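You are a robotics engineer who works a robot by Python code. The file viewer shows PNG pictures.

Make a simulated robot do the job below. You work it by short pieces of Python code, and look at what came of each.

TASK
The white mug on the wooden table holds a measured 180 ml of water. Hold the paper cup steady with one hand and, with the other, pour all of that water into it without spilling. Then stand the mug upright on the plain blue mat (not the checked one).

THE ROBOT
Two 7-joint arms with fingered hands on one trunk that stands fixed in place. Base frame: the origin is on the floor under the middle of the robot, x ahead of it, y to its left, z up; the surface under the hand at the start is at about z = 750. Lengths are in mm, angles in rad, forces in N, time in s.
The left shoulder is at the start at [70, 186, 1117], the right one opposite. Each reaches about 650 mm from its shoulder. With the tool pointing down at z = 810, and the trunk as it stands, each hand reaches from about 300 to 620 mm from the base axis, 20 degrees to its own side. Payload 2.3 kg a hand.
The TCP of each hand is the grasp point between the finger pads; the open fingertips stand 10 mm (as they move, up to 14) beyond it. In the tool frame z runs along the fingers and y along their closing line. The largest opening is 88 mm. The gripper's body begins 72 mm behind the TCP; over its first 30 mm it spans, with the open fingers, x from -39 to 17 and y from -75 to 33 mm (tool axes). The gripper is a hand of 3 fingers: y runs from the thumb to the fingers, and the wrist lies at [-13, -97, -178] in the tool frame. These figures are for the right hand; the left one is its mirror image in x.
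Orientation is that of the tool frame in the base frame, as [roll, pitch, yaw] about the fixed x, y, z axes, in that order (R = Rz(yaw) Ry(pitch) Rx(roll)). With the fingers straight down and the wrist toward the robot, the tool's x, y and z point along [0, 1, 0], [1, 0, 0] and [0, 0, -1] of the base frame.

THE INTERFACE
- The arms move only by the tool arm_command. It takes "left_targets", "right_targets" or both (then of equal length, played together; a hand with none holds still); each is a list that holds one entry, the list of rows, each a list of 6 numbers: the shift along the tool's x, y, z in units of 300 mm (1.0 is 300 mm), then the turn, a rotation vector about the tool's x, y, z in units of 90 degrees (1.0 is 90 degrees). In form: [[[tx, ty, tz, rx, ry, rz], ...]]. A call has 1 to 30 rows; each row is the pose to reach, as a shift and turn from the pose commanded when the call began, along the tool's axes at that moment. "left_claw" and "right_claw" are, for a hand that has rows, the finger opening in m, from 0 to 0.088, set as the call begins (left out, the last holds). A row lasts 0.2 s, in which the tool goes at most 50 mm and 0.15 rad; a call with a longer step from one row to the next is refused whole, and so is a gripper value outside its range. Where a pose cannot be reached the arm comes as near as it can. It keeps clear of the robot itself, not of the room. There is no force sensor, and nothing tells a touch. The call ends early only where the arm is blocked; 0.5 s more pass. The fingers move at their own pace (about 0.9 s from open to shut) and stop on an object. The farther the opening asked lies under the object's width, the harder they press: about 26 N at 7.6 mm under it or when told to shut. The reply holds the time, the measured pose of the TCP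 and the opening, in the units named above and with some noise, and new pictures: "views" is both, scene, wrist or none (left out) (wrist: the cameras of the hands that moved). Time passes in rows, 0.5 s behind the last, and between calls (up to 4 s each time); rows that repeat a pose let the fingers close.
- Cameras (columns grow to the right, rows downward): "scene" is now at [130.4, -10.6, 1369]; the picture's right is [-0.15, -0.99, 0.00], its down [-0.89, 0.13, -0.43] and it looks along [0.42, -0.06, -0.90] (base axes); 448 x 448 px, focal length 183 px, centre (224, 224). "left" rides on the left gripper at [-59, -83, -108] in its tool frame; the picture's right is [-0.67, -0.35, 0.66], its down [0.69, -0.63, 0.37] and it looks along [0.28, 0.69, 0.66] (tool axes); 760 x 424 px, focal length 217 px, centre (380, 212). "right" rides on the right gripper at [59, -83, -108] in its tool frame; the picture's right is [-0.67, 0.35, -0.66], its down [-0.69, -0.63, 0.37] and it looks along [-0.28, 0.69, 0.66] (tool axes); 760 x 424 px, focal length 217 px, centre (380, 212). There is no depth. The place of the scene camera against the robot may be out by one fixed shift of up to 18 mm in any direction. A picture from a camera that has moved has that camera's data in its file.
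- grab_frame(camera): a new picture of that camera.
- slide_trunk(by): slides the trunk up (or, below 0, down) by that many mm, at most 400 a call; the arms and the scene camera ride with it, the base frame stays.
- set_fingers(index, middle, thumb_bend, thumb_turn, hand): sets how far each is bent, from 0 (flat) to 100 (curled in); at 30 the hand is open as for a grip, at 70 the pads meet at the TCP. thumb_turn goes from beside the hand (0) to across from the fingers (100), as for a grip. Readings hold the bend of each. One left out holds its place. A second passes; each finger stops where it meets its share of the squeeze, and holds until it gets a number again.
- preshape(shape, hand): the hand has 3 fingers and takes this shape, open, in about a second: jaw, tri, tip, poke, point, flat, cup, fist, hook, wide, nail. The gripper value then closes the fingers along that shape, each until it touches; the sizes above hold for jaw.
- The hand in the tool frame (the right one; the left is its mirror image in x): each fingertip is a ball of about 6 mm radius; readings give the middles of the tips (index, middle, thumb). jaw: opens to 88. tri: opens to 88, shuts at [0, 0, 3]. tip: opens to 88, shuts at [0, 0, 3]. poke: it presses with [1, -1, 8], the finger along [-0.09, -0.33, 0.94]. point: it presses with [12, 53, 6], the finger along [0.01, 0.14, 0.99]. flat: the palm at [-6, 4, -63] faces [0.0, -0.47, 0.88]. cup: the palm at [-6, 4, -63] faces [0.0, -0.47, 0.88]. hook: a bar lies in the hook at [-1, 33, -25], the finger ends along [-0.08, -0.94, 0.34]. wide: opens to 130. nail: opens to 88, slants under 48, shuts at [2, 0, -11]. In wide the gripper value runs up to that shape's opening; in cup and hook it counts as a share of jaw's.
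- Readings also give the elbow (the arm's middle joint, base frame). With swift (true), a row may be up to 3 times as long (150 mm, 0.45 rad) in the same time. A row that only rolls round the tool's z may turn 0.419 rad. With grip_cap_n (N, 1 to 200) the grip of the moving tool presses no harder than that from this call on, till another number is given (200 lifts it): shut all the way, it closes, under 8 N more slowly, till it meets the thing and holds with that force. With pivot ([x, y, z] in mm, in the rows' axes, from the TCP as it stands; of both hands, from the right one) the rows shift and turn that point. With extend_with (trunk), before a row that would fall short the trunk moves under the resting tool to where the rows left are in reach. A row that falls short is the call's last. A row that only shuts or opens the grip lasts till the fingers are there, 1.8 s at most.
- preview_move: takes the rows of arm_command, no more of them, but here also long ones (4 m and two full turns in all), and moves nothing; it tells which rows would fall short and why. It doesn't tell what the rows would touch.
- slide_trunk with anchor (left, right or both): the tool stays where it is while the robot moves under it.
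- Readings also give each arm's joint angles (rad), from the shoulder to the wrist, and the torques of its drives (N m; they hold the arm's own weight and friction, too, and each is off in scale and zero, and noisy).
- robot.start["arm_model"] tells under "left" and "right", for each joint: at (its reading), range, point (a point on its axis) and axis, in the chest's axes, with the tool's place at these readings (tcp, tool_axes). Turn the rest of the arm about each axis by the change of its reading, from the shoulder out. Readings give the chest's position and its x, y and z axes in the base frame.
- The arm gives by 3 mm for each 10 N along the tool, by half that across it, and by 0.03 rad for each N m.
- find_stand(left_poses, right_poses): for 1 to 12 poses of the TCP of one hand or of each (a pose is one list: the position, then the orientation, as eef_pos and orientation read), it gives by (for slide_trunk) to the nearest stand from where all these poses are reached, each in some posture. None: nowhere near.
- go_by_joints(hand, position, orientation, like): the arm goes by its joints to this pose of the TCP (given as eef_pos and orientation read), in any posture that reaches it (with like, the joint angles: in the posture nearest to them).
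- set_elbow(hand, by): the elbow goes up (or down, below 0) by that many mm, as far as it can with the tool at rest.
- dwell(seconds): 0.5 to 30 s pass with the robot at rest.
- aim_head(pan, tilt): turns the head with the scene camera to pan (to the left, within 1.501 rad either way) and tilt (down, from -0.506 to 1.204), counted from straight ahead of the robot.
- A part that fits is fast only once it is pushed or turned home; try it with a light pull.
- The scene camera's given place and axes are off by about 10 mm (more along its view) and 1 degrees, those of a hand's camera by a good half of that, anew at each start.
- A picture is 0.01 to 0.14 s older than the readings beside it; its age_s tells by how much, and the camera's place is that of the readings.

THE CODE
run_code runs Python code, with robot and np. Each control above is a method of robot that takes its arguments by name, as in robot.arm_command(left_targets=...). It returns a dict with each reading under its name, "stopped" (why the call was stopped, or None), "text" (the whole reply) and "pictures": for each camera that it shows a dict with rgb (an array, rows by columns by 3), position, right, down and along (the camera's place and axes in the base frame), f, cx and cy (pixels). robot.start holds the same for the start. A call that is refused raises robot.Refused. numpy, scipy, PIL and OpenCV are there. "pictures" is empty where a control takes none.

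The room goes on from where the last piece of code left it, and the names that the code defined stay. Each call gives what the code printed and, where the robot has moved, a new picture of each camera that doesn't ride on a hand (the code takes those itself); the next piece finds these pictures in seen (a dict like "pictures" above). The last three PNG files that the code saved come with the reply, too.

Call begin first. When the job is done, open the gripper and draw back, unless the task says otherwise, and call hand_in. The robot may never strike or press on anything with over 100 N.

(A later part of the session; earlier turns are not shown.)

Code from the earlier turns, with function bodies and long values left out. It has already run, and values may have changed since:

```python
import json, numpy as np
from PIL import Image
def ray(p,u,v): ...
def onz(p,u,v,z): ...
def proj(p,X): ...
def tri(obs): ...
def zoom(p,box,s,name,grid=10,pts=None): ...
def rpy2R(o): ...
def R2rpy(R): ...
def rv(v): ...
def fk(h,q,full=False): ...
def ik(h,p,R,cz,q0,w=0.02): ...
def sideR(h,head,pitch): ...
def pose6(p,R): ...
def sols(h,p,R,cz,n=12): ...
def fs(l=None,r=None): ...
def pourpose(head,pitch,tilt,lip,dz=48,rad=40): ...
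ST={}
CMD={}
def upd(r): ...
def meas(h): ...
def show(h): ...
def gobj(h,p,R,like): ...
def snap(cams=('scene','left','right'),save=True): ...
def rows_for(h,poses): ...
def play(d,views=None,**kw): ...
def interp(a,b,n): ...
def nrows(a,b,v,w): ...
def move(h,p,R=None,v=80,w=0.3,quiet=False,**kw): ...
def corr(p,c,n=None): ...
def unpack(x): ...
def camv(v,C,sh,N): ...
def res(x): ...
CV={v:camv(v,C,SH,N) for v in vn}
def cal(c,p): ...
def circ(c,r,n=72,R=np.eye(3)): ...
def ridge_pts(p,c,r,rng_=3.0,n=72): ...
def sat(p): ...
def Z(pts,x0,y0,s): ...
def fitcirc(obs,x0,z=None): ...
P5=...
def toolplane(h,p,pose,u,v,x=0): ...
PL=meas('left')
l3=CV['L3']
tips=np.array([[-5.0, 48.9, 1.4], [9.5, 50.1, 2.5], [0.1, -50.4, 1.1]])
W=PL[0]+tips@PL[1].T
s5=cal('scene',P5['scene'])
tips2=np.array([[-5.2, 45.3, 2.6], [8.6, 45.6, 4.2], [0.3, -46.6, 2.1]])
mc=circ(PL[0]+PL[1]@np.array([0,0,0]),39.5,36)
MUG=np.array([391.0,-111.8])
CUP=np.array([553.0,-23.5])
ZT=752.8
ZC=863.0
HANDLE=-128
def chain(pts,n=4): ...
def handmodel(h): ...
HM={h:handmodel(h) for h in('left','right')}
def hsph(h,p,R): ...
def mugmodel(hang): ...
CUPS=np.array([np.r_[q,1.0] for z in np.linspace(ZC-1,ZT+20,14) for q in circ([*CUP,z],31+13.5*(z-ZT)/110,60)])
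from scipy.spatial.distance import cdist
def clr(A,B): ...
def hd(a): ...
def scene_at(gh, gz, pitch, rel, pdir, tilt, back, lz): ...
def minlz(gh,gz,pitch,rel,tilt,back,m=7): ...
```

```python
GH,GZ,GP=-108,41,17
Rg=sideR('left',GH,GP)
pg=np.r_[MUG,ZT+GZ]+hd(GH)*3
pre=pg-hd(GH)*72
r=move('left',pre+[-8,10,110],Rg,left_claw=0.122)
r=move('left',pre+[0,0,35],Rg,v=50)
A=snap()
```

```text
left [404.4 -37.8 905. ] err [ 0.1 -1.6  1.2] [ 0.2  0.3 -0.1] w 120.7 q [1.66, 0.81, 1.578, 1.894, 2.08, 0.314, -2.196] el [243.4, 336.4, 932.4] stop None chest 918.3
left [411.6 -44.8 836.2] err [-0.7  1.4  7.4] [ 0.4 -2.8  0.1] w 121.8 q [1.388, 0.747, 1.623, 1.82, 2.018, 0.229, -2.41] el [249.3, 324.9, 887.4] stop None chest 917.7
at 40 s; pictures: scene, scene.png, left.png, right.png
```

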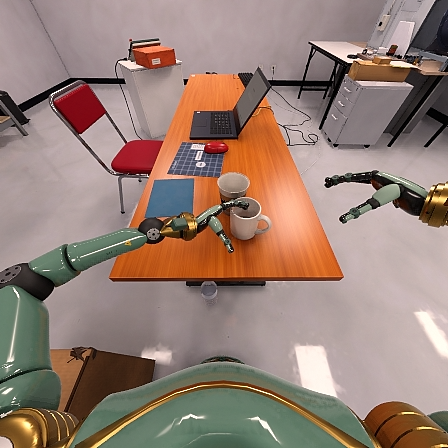

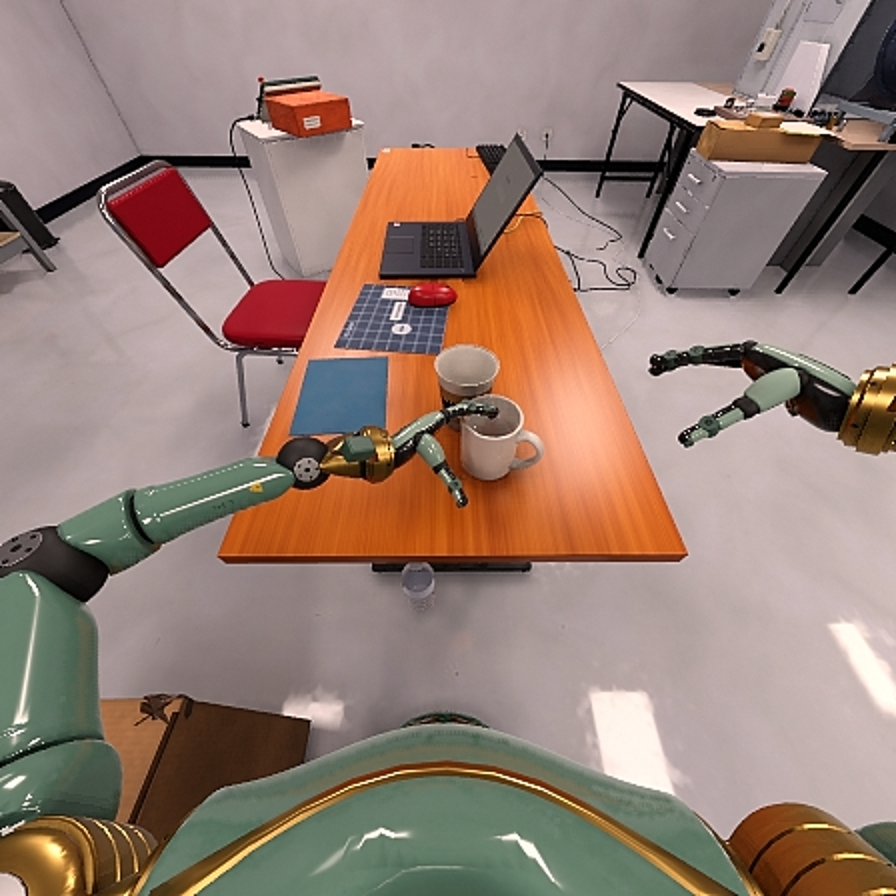

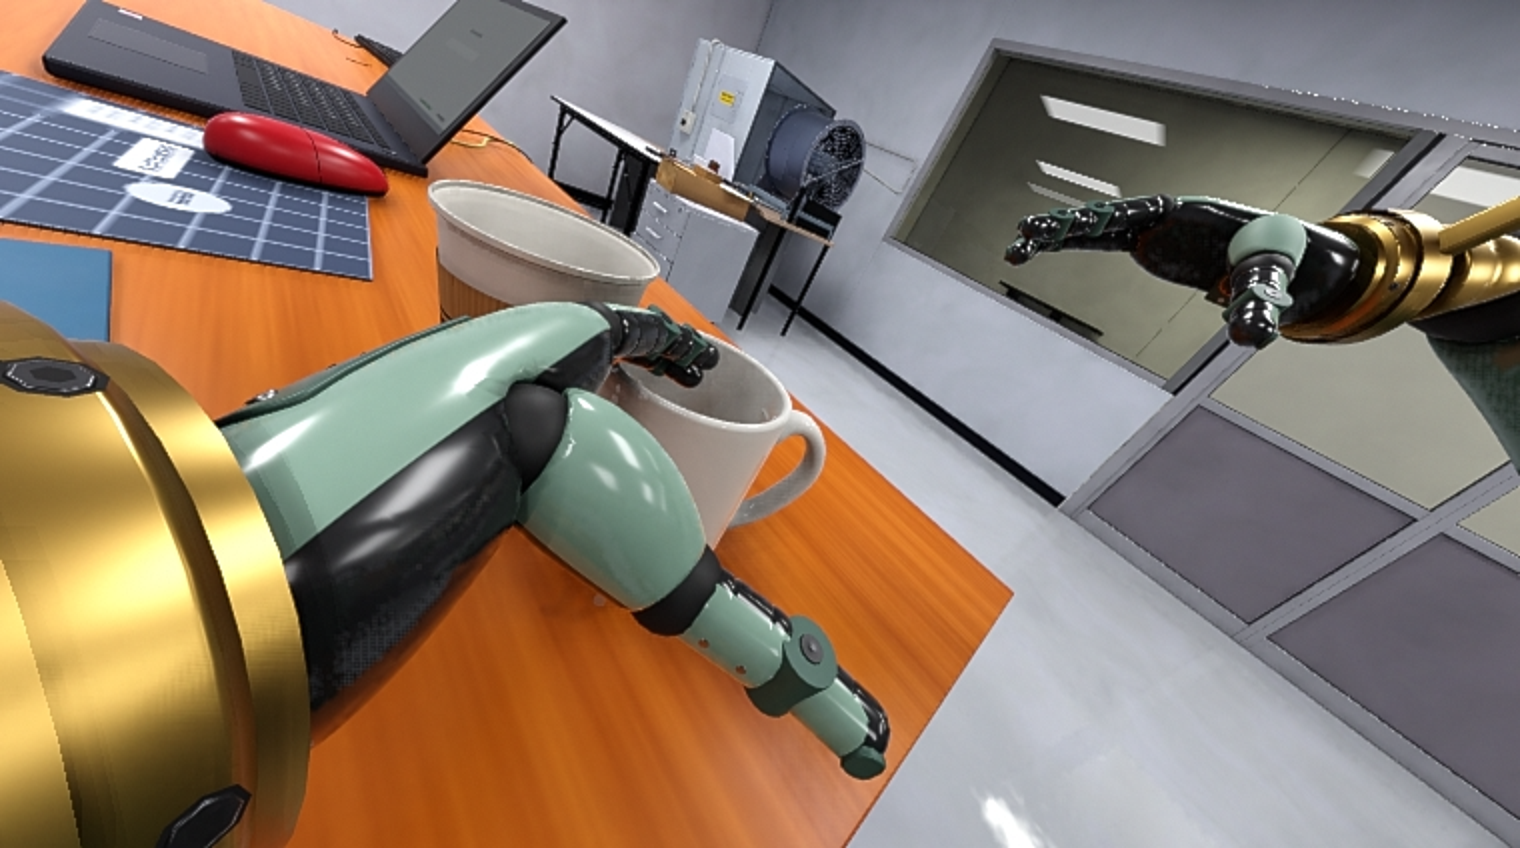

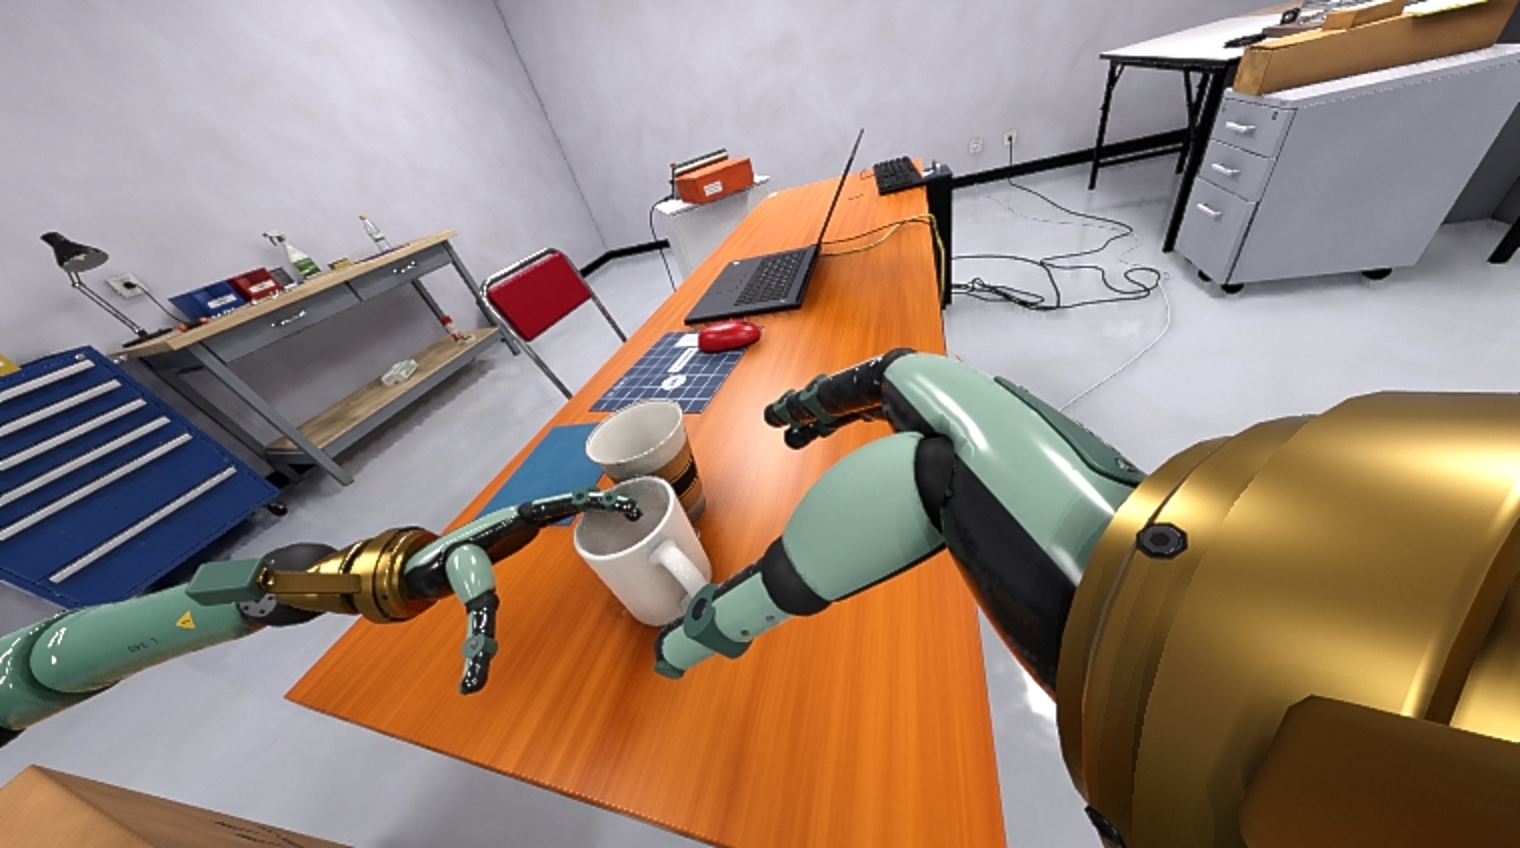

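```python
print(ST['left_joint torques'],ST['left_fingertips'])
r=move('left',CMD['left'][0]+[0,0,80],v=50)
B=snap()
print(ST['left_joint torques'],ST['left_fingertips'])
```

```text
[-1.66, 1.82, -5.4, -0.87, 0.31, 2.47, 0.87] [[-6.3, 66.8, -9.6], [3.0, 68.0, -8.6], [0.3, -66.7, -9.4]]
left [411.4 -46.9 908.5] err [-0.9 -0.7 -0.3] [ 0.3  0.3 -0.1] w 120.4 q [1.674, 0.752, 1.578, 1.836, 2.079, 0.321, -2.18] el [248.8, 326.5, 938.6] stop None chest 918.4
[4.67, 0.71, 3.53, -0.19, 0.12, -0.53, -0.02] [[-4.7, 66.4, -9.4], [9.8, 66.5, -6.3], [0.3, -66.7, -9.4]]
at 43 s; pictures: scene, scene.png, left.png, right.png
```

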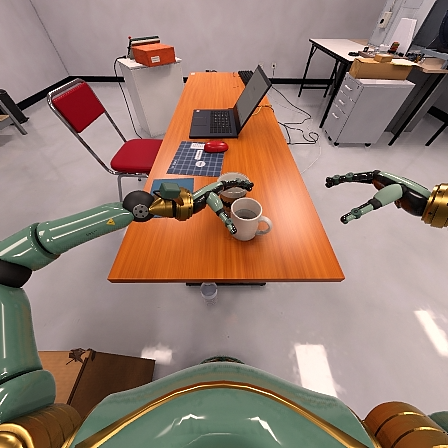

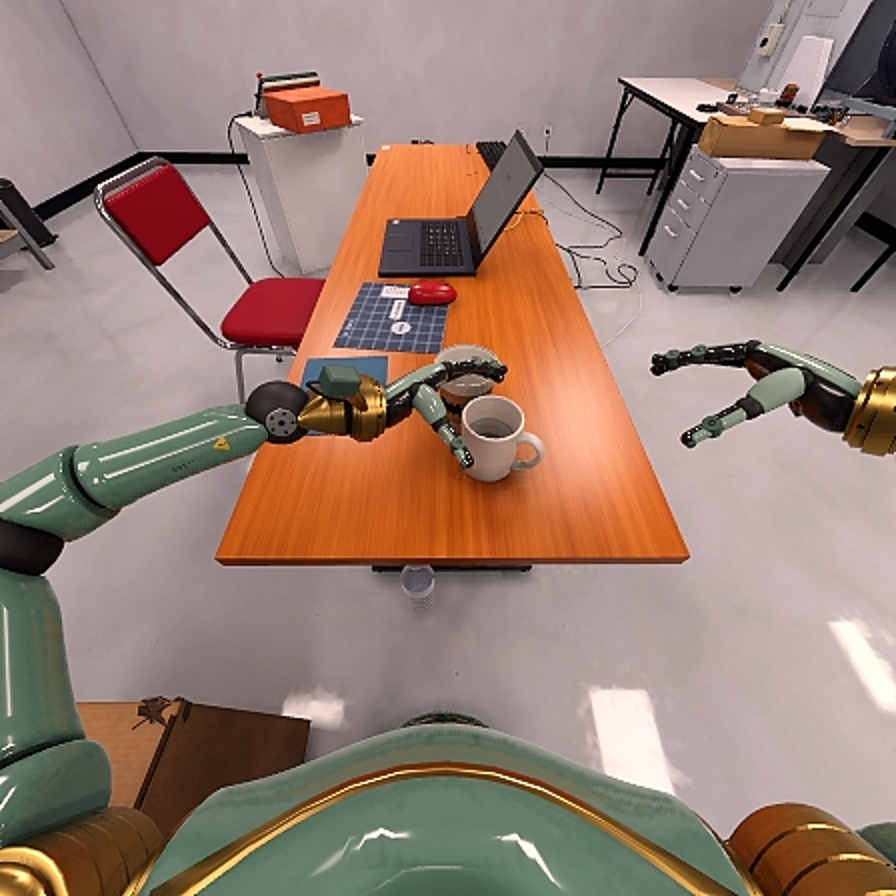

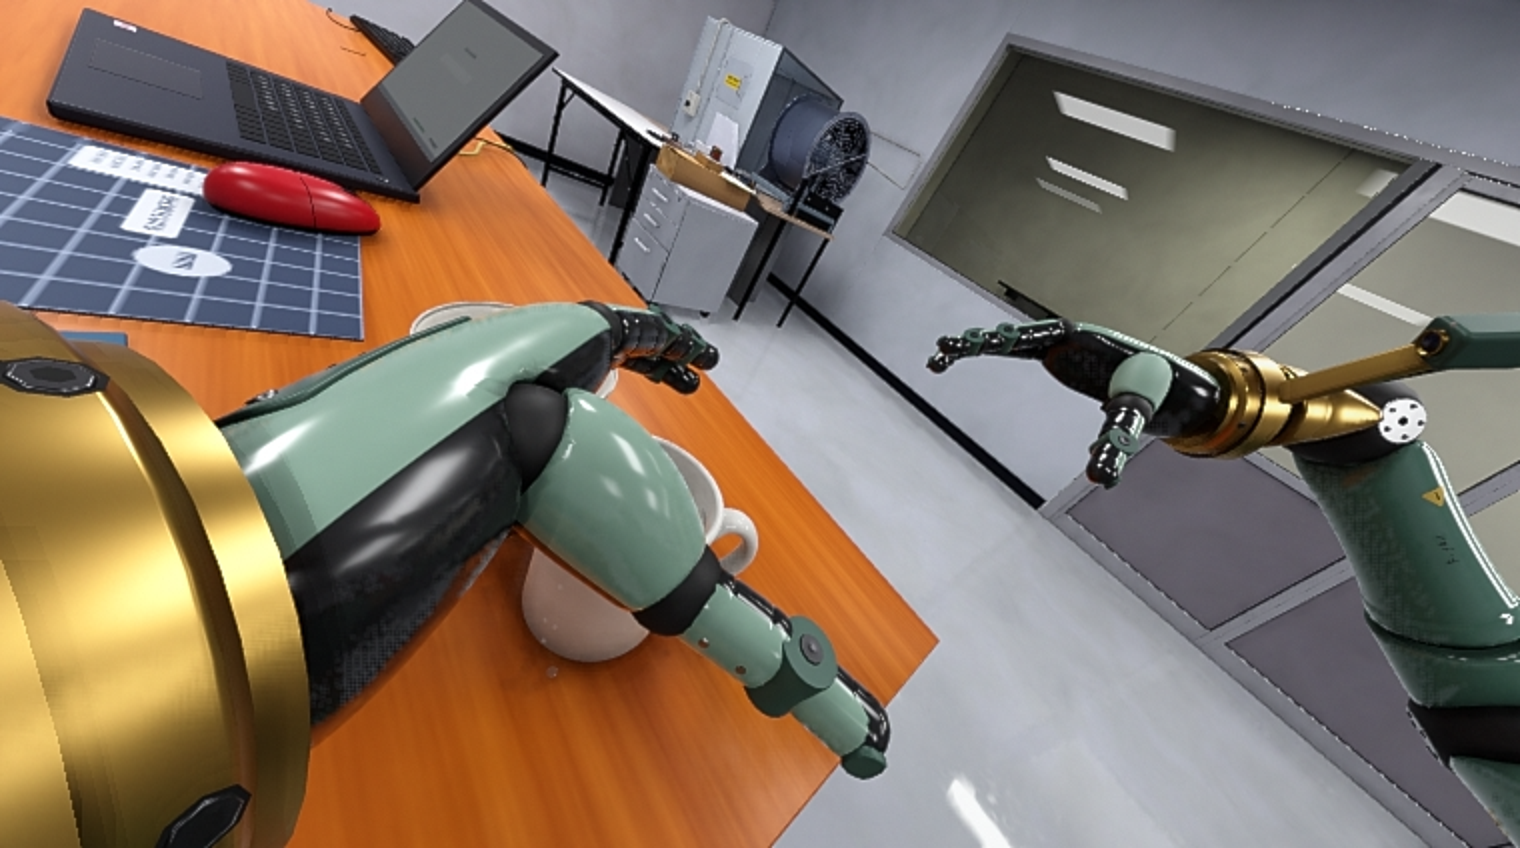

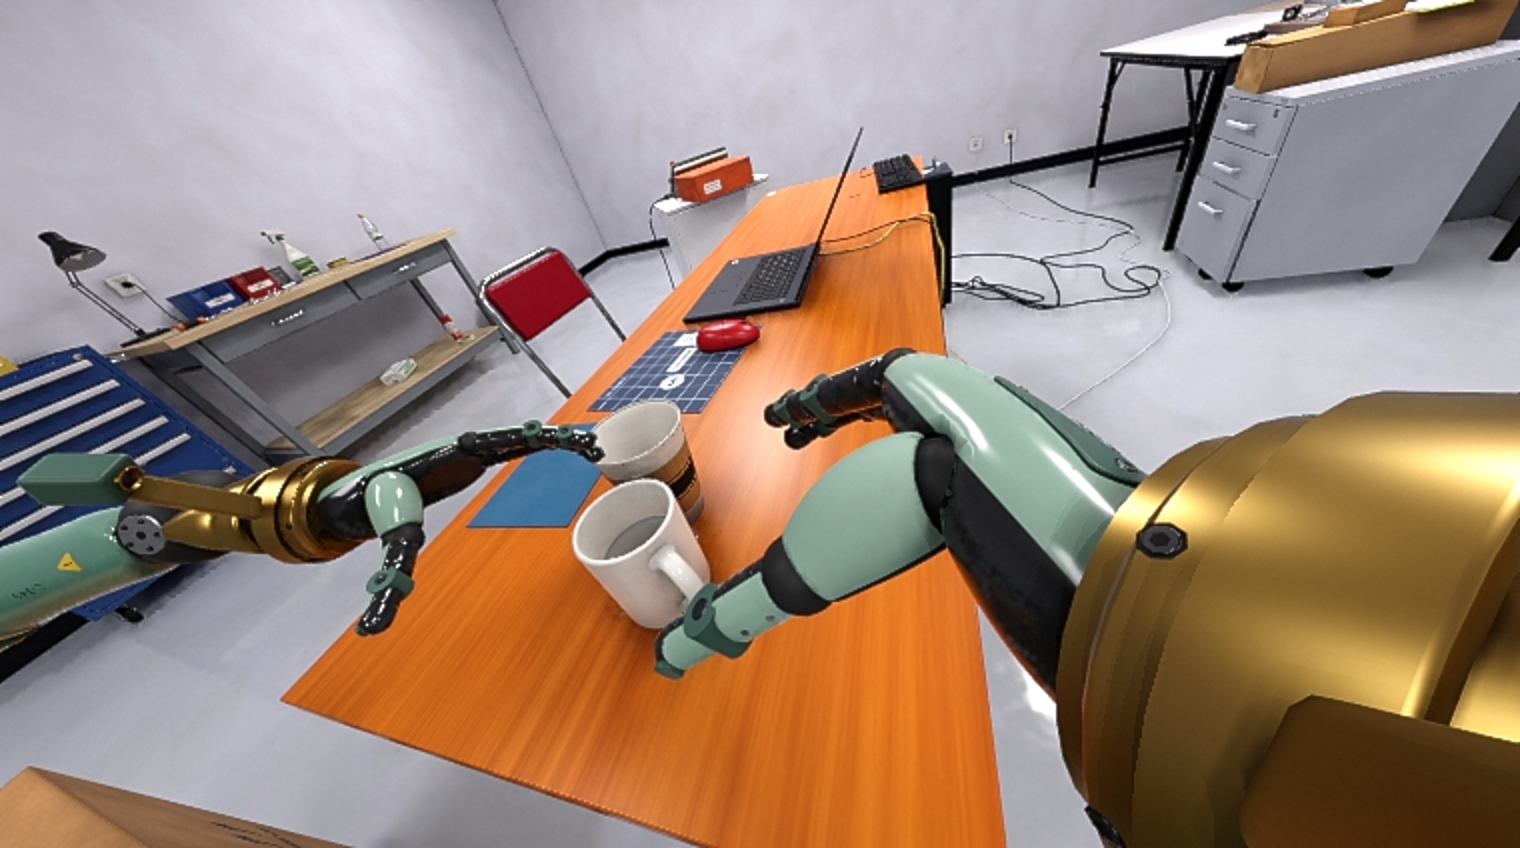

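```python
r=move('left',[420,70,930],sideR('left',-80,22),v=70)
B=snap(save=False)
b={c:cal(c,B[c]) for c in B}
print(tri([(b['scene'],493/2,417/2),(b['right'],624/2,520/2)]))
Image.fromarray(B['left']['rgb']).resize((1520,848),Image.BICUBIC).save('a.png')
zoom(b['right'],(275,190,370,325),8,'b.png');zoom(b['scene'],(205,160,295,255),10,'c.png')
```

```text
left [419.   69.2 929.7] err [-1.  -0.8 -0.3] [0.2 0.  0.1] w 120.4 q [2.885, 0.674, 0.244, 2.239, 2.197, -0.278, -1.759] el [137.7, 323.7, 1089.7] stop None chest 917.4
(array([470.767, -54.673, 843.731]), [[-0.0, -0.1], [0.0, 0.1]])
at 45 s; pictures: scene, a.png, b.png, c.png
```

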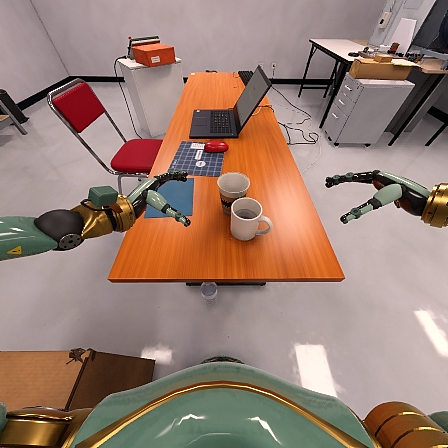

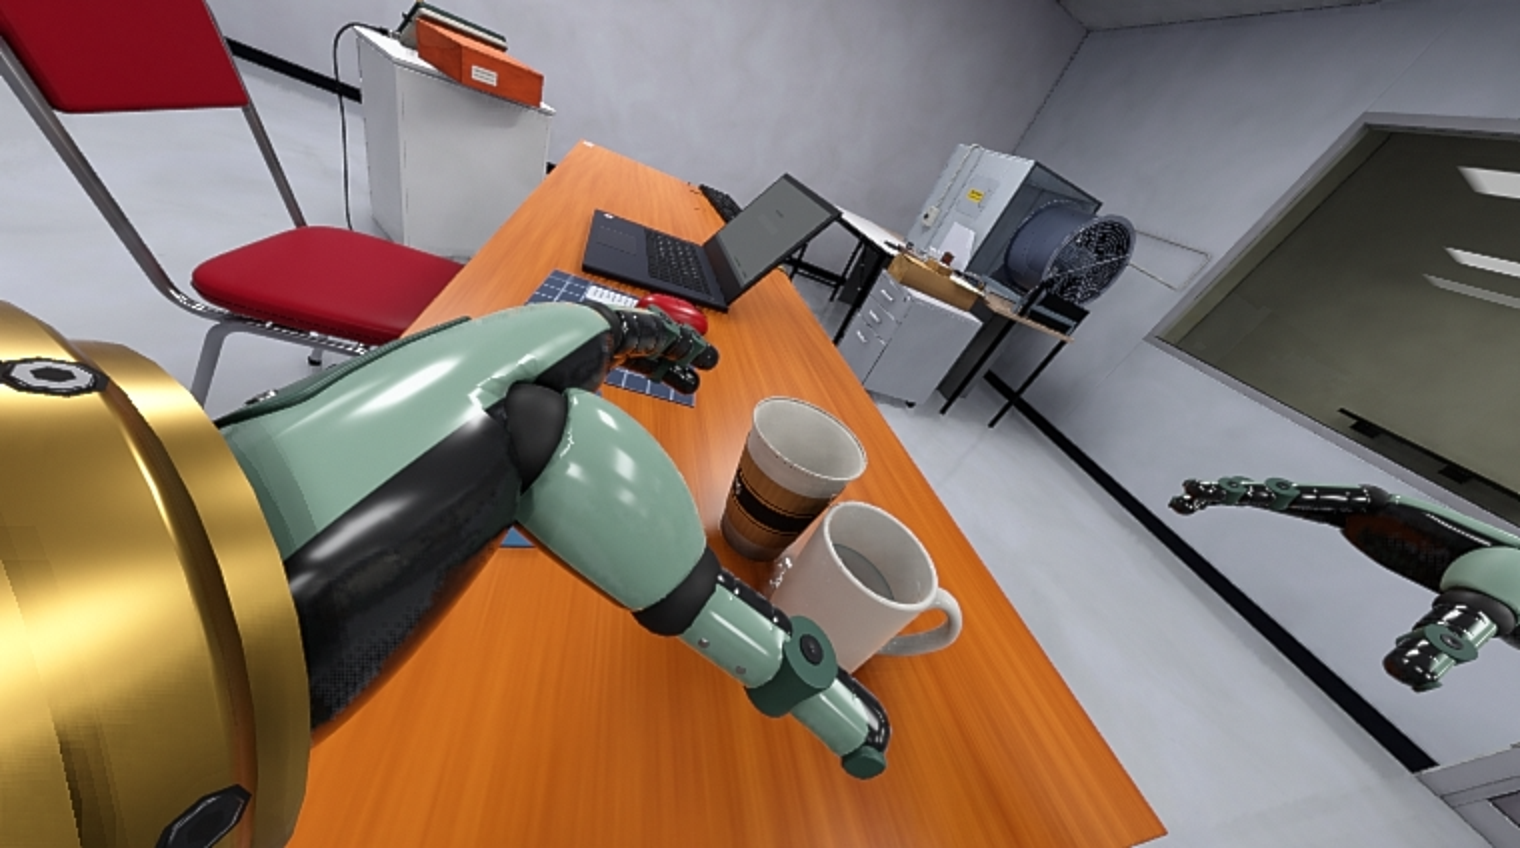

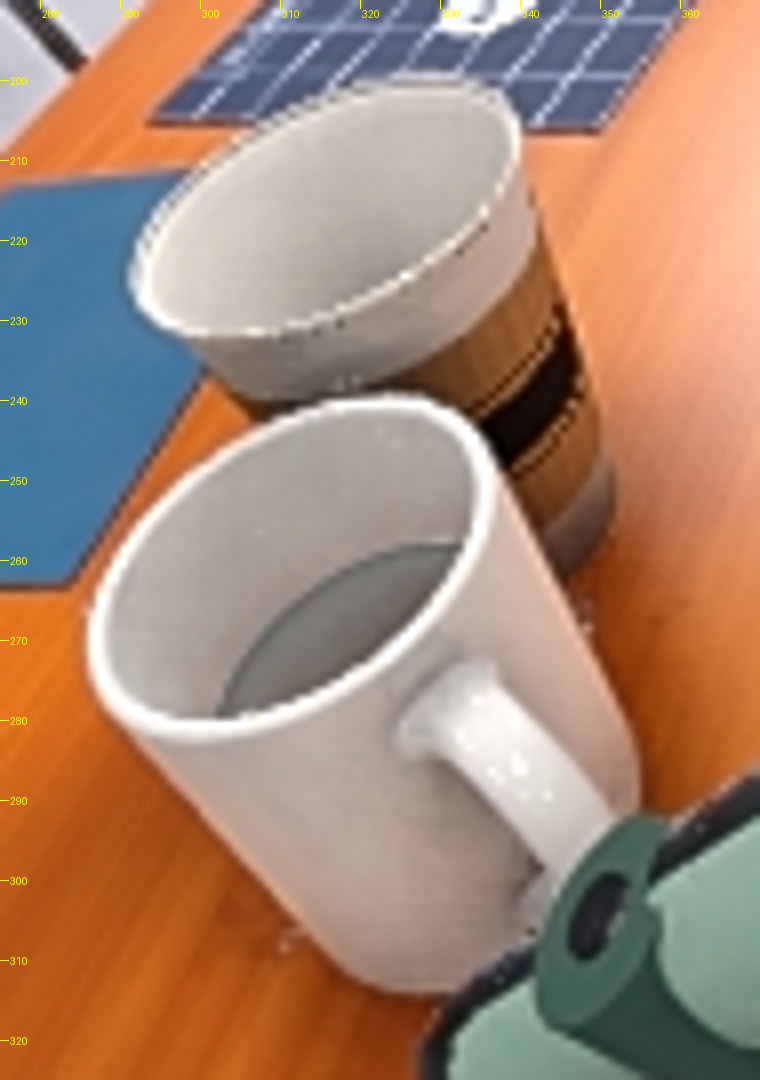

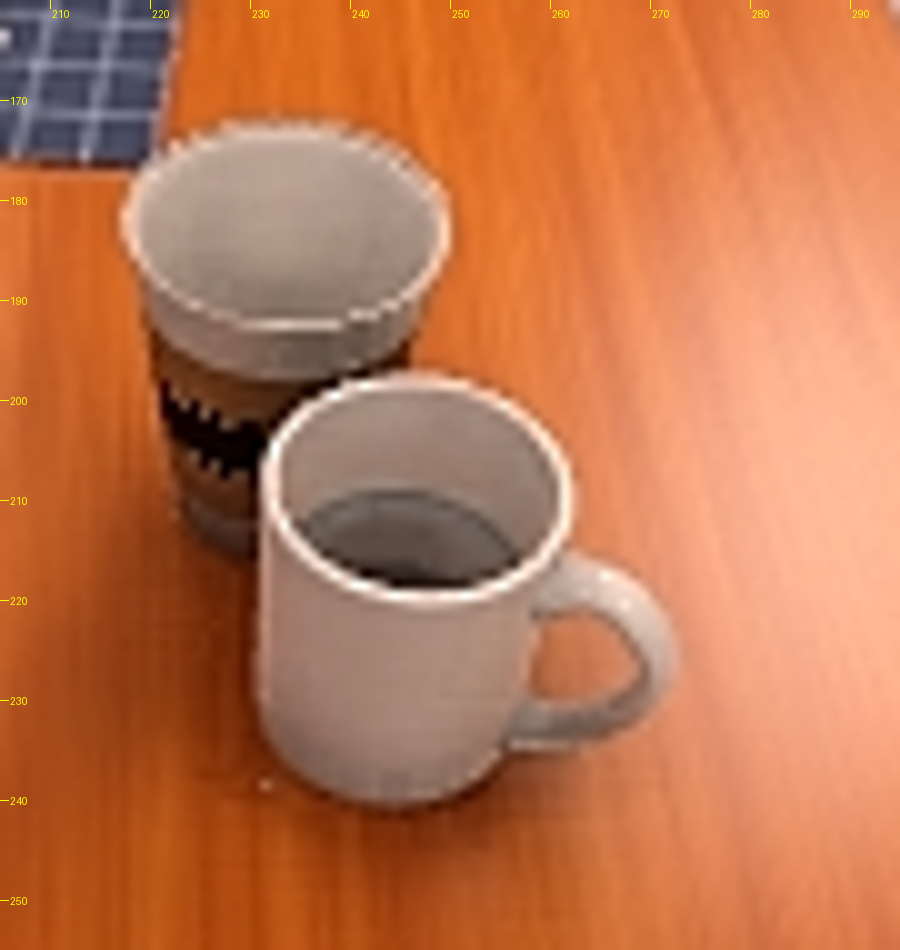

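```python
mr=[(b['right'],Z([(385,402),(290,422),(180,495),(115,580),(97,650),(125,708),(210,730),(310,703),(405,632),(470,540),(485,470),(450,418)],275,190,8)),
(b['scene'],Z([(410,380),(320,405),(272,480),(305,555),(370,590),(440,597),(530,565),(565,495),(520,415)],205,160,10))]
print('rim',fitcirc(mr,[470,-55,38,846]),[fitcirc([o],[470,-55,38],846.9) for o in mr])
print('base',fitcirc([(b['right'],Z([(350,975),(420,995),(640,790)],275,190,8)),(b['scene'],Z([(262,715),(310,780),(390,803),(470,780)],205,160,10))],[470,-55,38],755.4))
print('water',fitcirc([(b['right'],Z([(222,710),(270,625),(350,565),(450,543)],275,190,8)),(b['scene'],Z([(300,535),(350,500),(410,491),(480,513),(520,555)],205,160,10))],[470,-55,34,808]))
print('cup',fitcirc([(b['right'],Z([(420,78),(300,107),(190,182),(135,275),(165,320),(240,335),(340,312),(460,230),(517,135)],275,190,8))],[553,-23,43],862.4))
zoom(b['left'],(370,190,495,345),7,'a.png')
```

```text
rim (array([470.509, -54.782,  37.712, 845.542]), np.float64(1.0479364945618974)) [(array([470.49 , -55.859,  37.592]), np.float64(0.6889625898706728)), (array([467.933, -54.857,  37.443]), np.float64(0.5230459388836038))]
base (array([470.002, -55.217,  37.61 ]), np.float64(0.4284716826294585))
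water (array([468.985, -55.996,  31.48 , 810.812]), np.float64(0.8527295789435823))
cup (array([555.859, -21.968,  44.235]), np.float64(0.5897869612164229))
at 45 s; pictures: a.png
```

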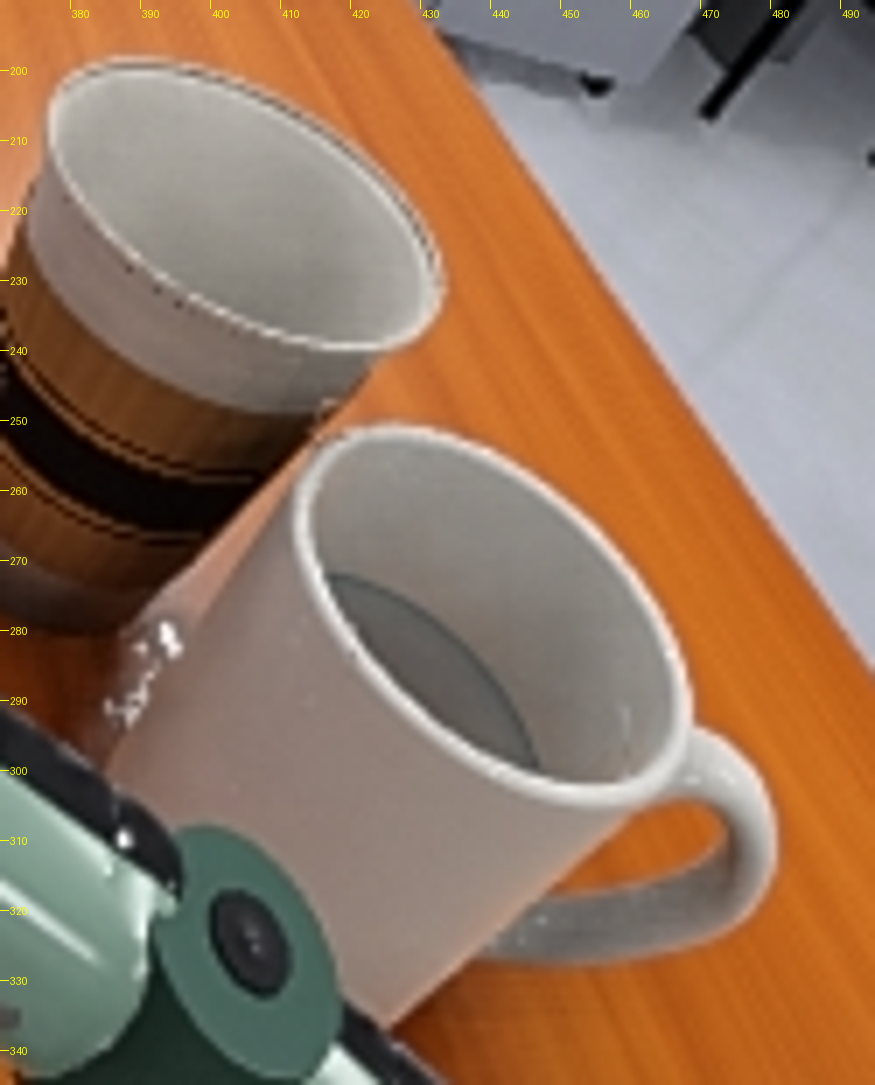

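```python
ml=(b['left'],Z([(395,430),(325,455),(300,520),(340,630),(420,722),(520,780),(610,797),(665,770),(683,710),(640,595),(560,505),(470,450)],370,190,7))
print(fitcirc([ml],[470,-55,38],846.9),fitcirc(mr+[ml],[470,-55,38,846]))
MUG=np.array([469.7,-55.6])
def onplane(p,u,v,c,ang):
    o,d=ray(p,u,v);n=hd(ang+90);t=((np.r_[c,0]-o)@n)/(d@n);X=o+d*t
    return np.array([(X-np.r_[c,0])@hd(ang),X[2]-ZT])
hl=Z([(690,765),(735,790),(752,850),(725,905),(640,928),(540,932)],370,190,7)
hs=Z([(555,580),(615,597),(655,650),(640,710),(585,725),(525,720)],205,160,10)
hr=Z([(445,705),(500,755),(575,835)],275,190,8)
for ang in(-115,-120,-125,-130,-135):
    print(ang,'L',[onplane(b['left'],*q,MUG,ang).round().tolist() for q in hl]);print('     S',[onplane(b['scene'],*q,MUG,ang).round().tolist() for q in hs]);print('     R',[onplane(b['right'],*q,MUG,ang).round().tolist() for q in hr])
```

```text
(array([466.977, -53.488,  37.526]), np.float64(0.3607389652745442)) (array([469.376, -54.857,  37.618, 845.572]), np.float64(1.2179919873132519))
-115 L [[51.0, 75.0], [61.0, 75.0], [73.0, 63.0], [78.0, 47.0], [70.0, 31.0], [56.0, 17.0]]
     S [[39.0, 75.0], [55.0, 76.0], [68.0, 62.0], [70.0, 36.0], [57.0, 22.0], [41.0, 14.0]]
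     R [[35.0, 73.0], [48.0, 68.0], [62.0, 54.0]]
-120 L [[48.0, 79.0], [57.0, 79.0], [68.0, 68.0], [73.0, 53.0], [65.0, 37.0], [52.0, 22.0]]
     S [[40.0, 78.0], [55.0, 81.0], [69.0, 69.0], [70.0, 44.0], [58.0, 28.0], [41.0, 19.0]]
     R [[55.0, 93.0], [73.0, 96.0], [90.0, 90.0]]
-125 L [[46.0, 83.0], [55.0, 83.0], [64.0, 73.0], [69.0, 59.0], [62.0, 42.0], [50.0, 27.0]]
     S [[41.0, 83.0], [57.0, 87.0], [70.0, 76.0], [71.0, 52.0], [59.0, 35.0], [42.0, 24.0]]
     R [[126.0, 166.0], [151.0, 182.0], [171.0, 190.0]]
-130 L [[44.0, 86.0], [52.0, 87.0], [61.0, 78.0], [65.0, 64.0], [59.0, 48.0], [48.0, 31.0]]
     S [[42.0, 87.0], [58.0, 93.0], [72.0, 83.0], [73.0, 60.0], [60.0, 42.0], [44.0, 29.0]]
     R [[-416.0, -386.0], [-2028.0, -2215.0], [1619.0, 1981.0]]
-135 L [[43.0, 89.0], [51.0, 90.0], [59.0, 82.0], [63.0, 69.0], [57.0, 52.0], [46.0, 35.0]]
     S [[44.0, 91.0], [60.0, 99.0], [74.0, 91.0], [75.0, 68.0], [62.0, 49.0], [45.0, 35.0]]
     R [[-79.0, -41.0], [-131.0, -128.0], [-216.0, -286.0]]
at 45 s; pictures: none, as the robot has not moved
```

```python
def slide(by):
    r=upd(robot.slide_trunk(by=by))
    for h in CMD: CMD[h]=(CMD[h][0]+[0,0,by],CMD[h][1]);show(h)
slide(110)
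HA=-117
Rp=sideR('right',HA+180,25)
pp=np.r_[MUG,ZT+50]+hd(HA)*68
r=move('right',pp+hd(HA)*60+[0,0,110],Rp,right_claw=0.045)
q=np.array(ST['right_joint angles'])
for n,p,R in[('pre',pp+hd(HA)*55,Rp),('pinch',pp,Rp),('end',np.r_[392,-118,ZT+50]+hd(-125)*68,sideR('right',55,25)),('out',np.r_[392,-118,ZT+50]+hd(-125)*100,sideR('right',55,25))]:
    q,e=ik('right',p,R,1028,q);print(n,q,round(e,3),(fk('right',q,True)[2][3]+[8,0,1028]).round())
B=snap()
```

```text
left [ 420.8   68.7 1038.5] err [ 0.8 -1.3 -1.5] [0.2 0.  0.1] w 120.4 q [2.883, 0.693, 0.257, 2.239, 2.224, -0.258, -1.794] el [137.0, 329.9, 1196.3] stop None chest 1025.0
right [ 400.  -210.9 1059.1] err [ 0.  -0.9 -0.9] [ 0.1 -0.2 -0.1] w 87.7 q [2.089, 1.513, 1.527, 1.873, 2.175, 0.916, -2.327] el [102.7, -412.6, 1043.0] stop None chest 1025.0
right [ 412.6 -169.4  912. ] err [ 1.   0.2 -0.8] [ 0.  -0.3  0.3] w 43.7 q [1.794, 1.562, 1.07, 2.395, 0.19, 0.45, -0.555] el [93.4, -415.5, 1024.8] stop None chest 1025.0
pre [ 1.26   1.31   1.087  2.127 -0.824  0.588  0.277] 0.001 [ 145. -402.  994.]
pinch [ 1.299  1.07   1.086  2.086 -0.595  0.734  0.146] 0.0 [ 194. -377.  984.]
end [ 1.154  1.435  0.956  2.395 -0.896  0.912  0.19 ] 0.0 [ 114. -410.  996.]
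out [ 1.13   1.595  0.935  2.385 -1.076  0.803  0.314] 0.0 [  80. -415. 1010.]
at 49 s; pictures: scene, scene.png, left.png, right.png
```

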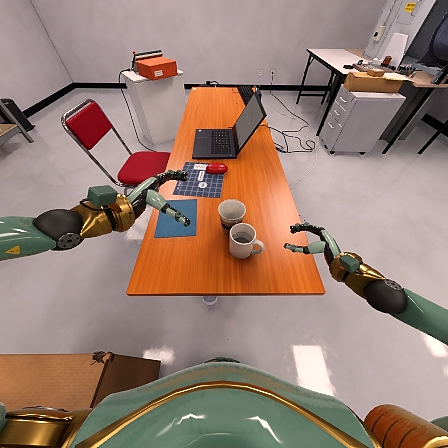

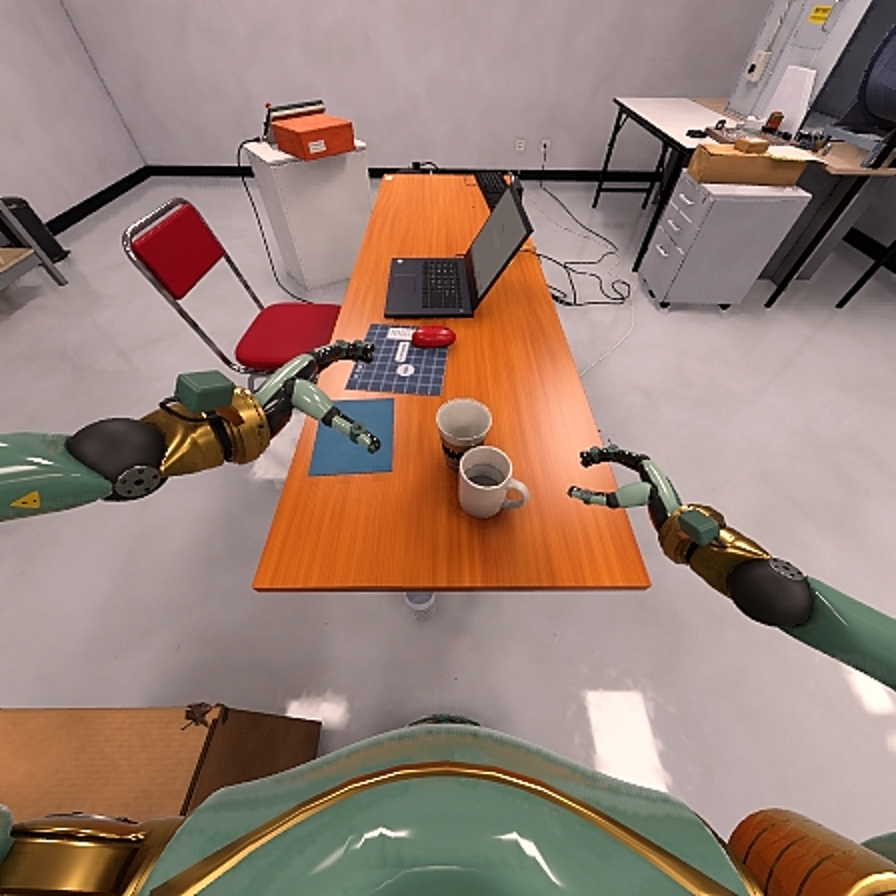

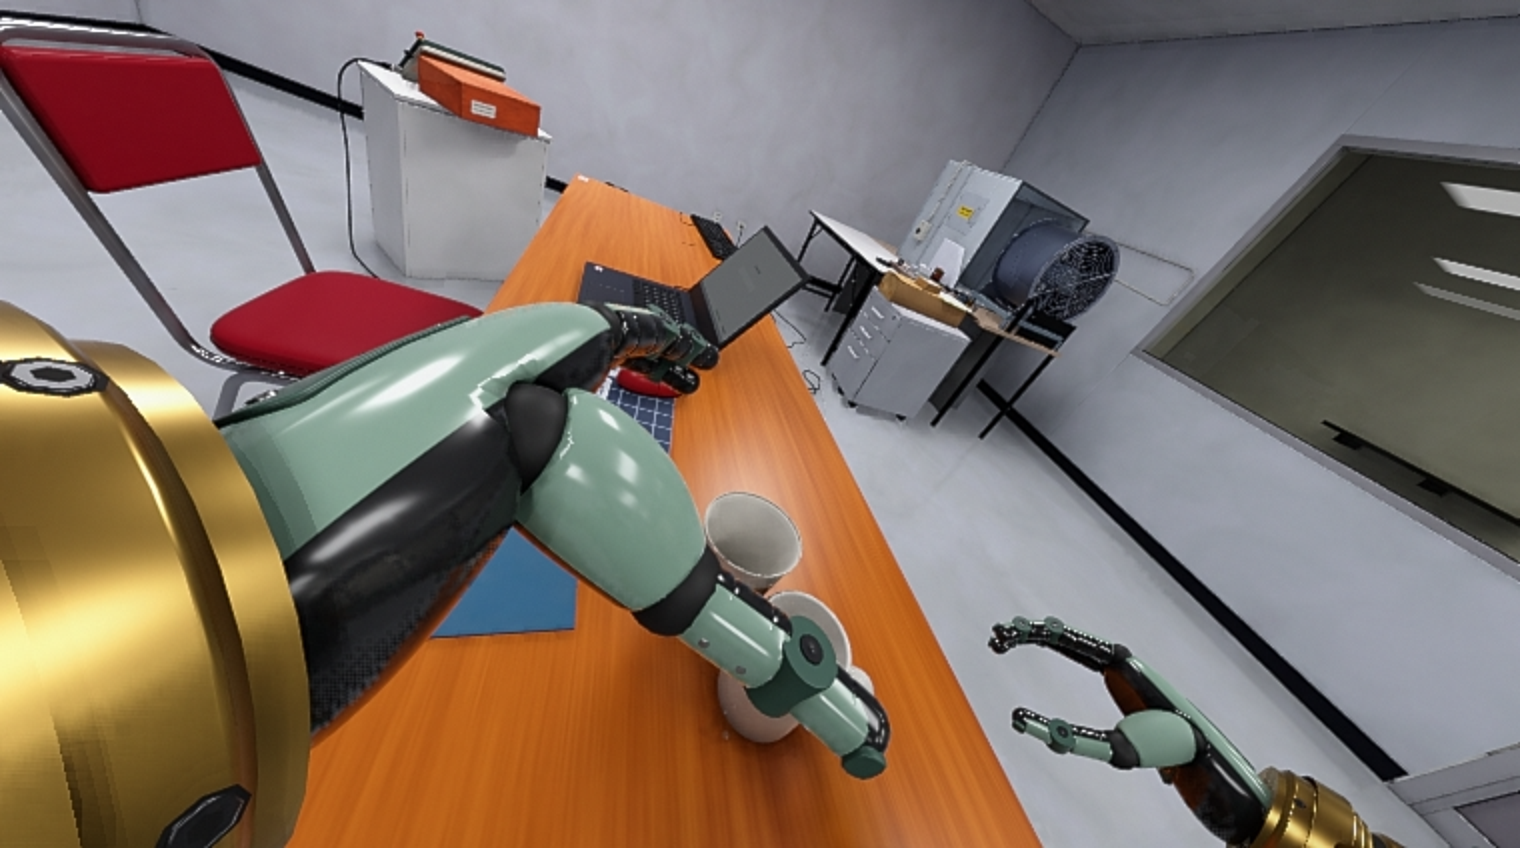

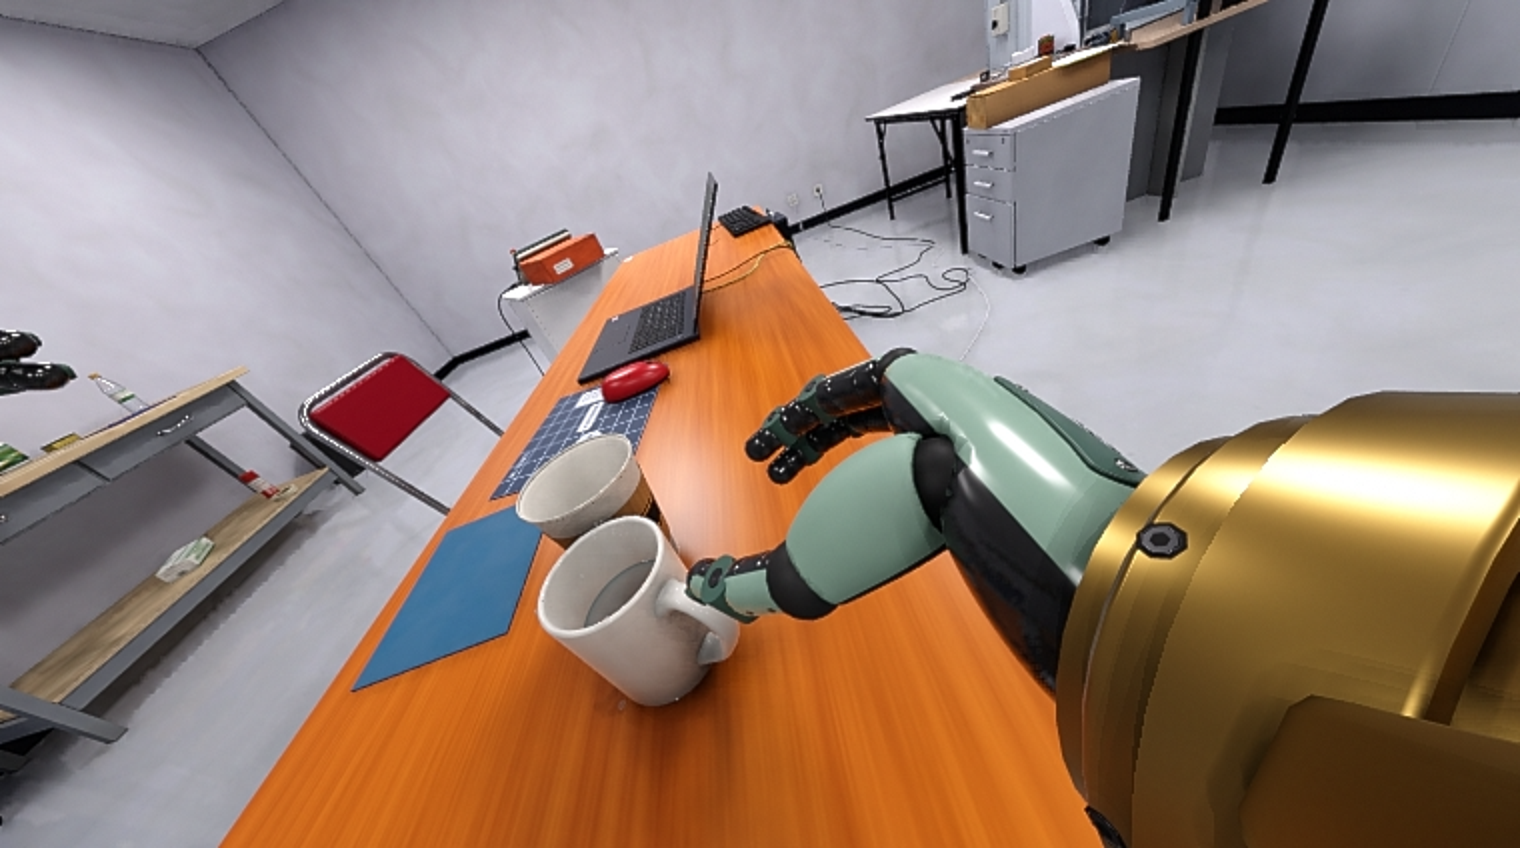

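```python
def mugpts(c,ang,z0=None):
    z0=ZT if z0 is None else z0
    hdl=[np.r_[c,z0]+hd(ang)*a+[0,0,z] for a,z in[(42,77),(55,78),(68,66),(72,52),(70,40),(58,26),(42,19)]]
    return np.r_[circ([*c,z0+94],37.8,36),circ([*c,z0+2.5],37.6,36),hdl]
def cuppts(c): return np.r_[circ([*c,862.4],43.5,36),circ([*c,ZT],30,24)]
def look(cams=('scene','left','right'),pts=None,center=None,half=None,s=None):
    raw=snap(cams,save=False);out={}
    for c in cams:
        p=cal(c,raw[c]);out[c]=p
        uv=proj(p,pts);lo=np.floor(uv.min(0)-25).astype(int);hi=np.ceil(uv.max(0)+25).astype(int)
        H,W=p['rgb'].shape[:2];box=(max(0,lo[0]),max(0,lo[1]),min(W,hi[0]),min(H,hi[1]))
        if box[2]-box[0]<20 or box[3]-box[1]<20: box=(0,0,W,H)
        sc=max(2,int(1000/max(box[2]-box[0],box[3]-box[1])))
        print(c,'box',[int(x) for x in box],'scale',sc)
        zoom(p,box,sc,c+'.png',pts=uv)
    return out
r=move('left',[420,70,930],v=70)
r=move('right',pp+hd(HA)*38,Rp,v=50)
b=look(pts=np.r_[mugpts(MUG,HA),cuppts(CUP)])
```

```text
left [419.   69.  928.7] err [-1.  -1.  -1.3] [ 0.2 -0.   0.1] w 120.4 q [2.452, 0.565, 0.143, 2.272, 2.246, -0.761, -2.037] el [211.9, 305.9, 1164.4] stop None chest 1025.0
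right [ 421.9 -148.9  803.3] err [0.3 1.1 0.5] [ 0.1 -0.1 -0.1] w 43.7 q [1.337, 1.229, 1.021, 2.131, -0.745, 0.658, 0.239] el [158.7, -393.2, 994.6] stop None chest 1025.0
scene box [193, 174, 289, 284] scale 9
left box [336, 173, 502, 365] scale 5
right box [175, 127, 368, 340] scale 4
at 54 s; pictures: scene, scene.png, left.png, right.png
```

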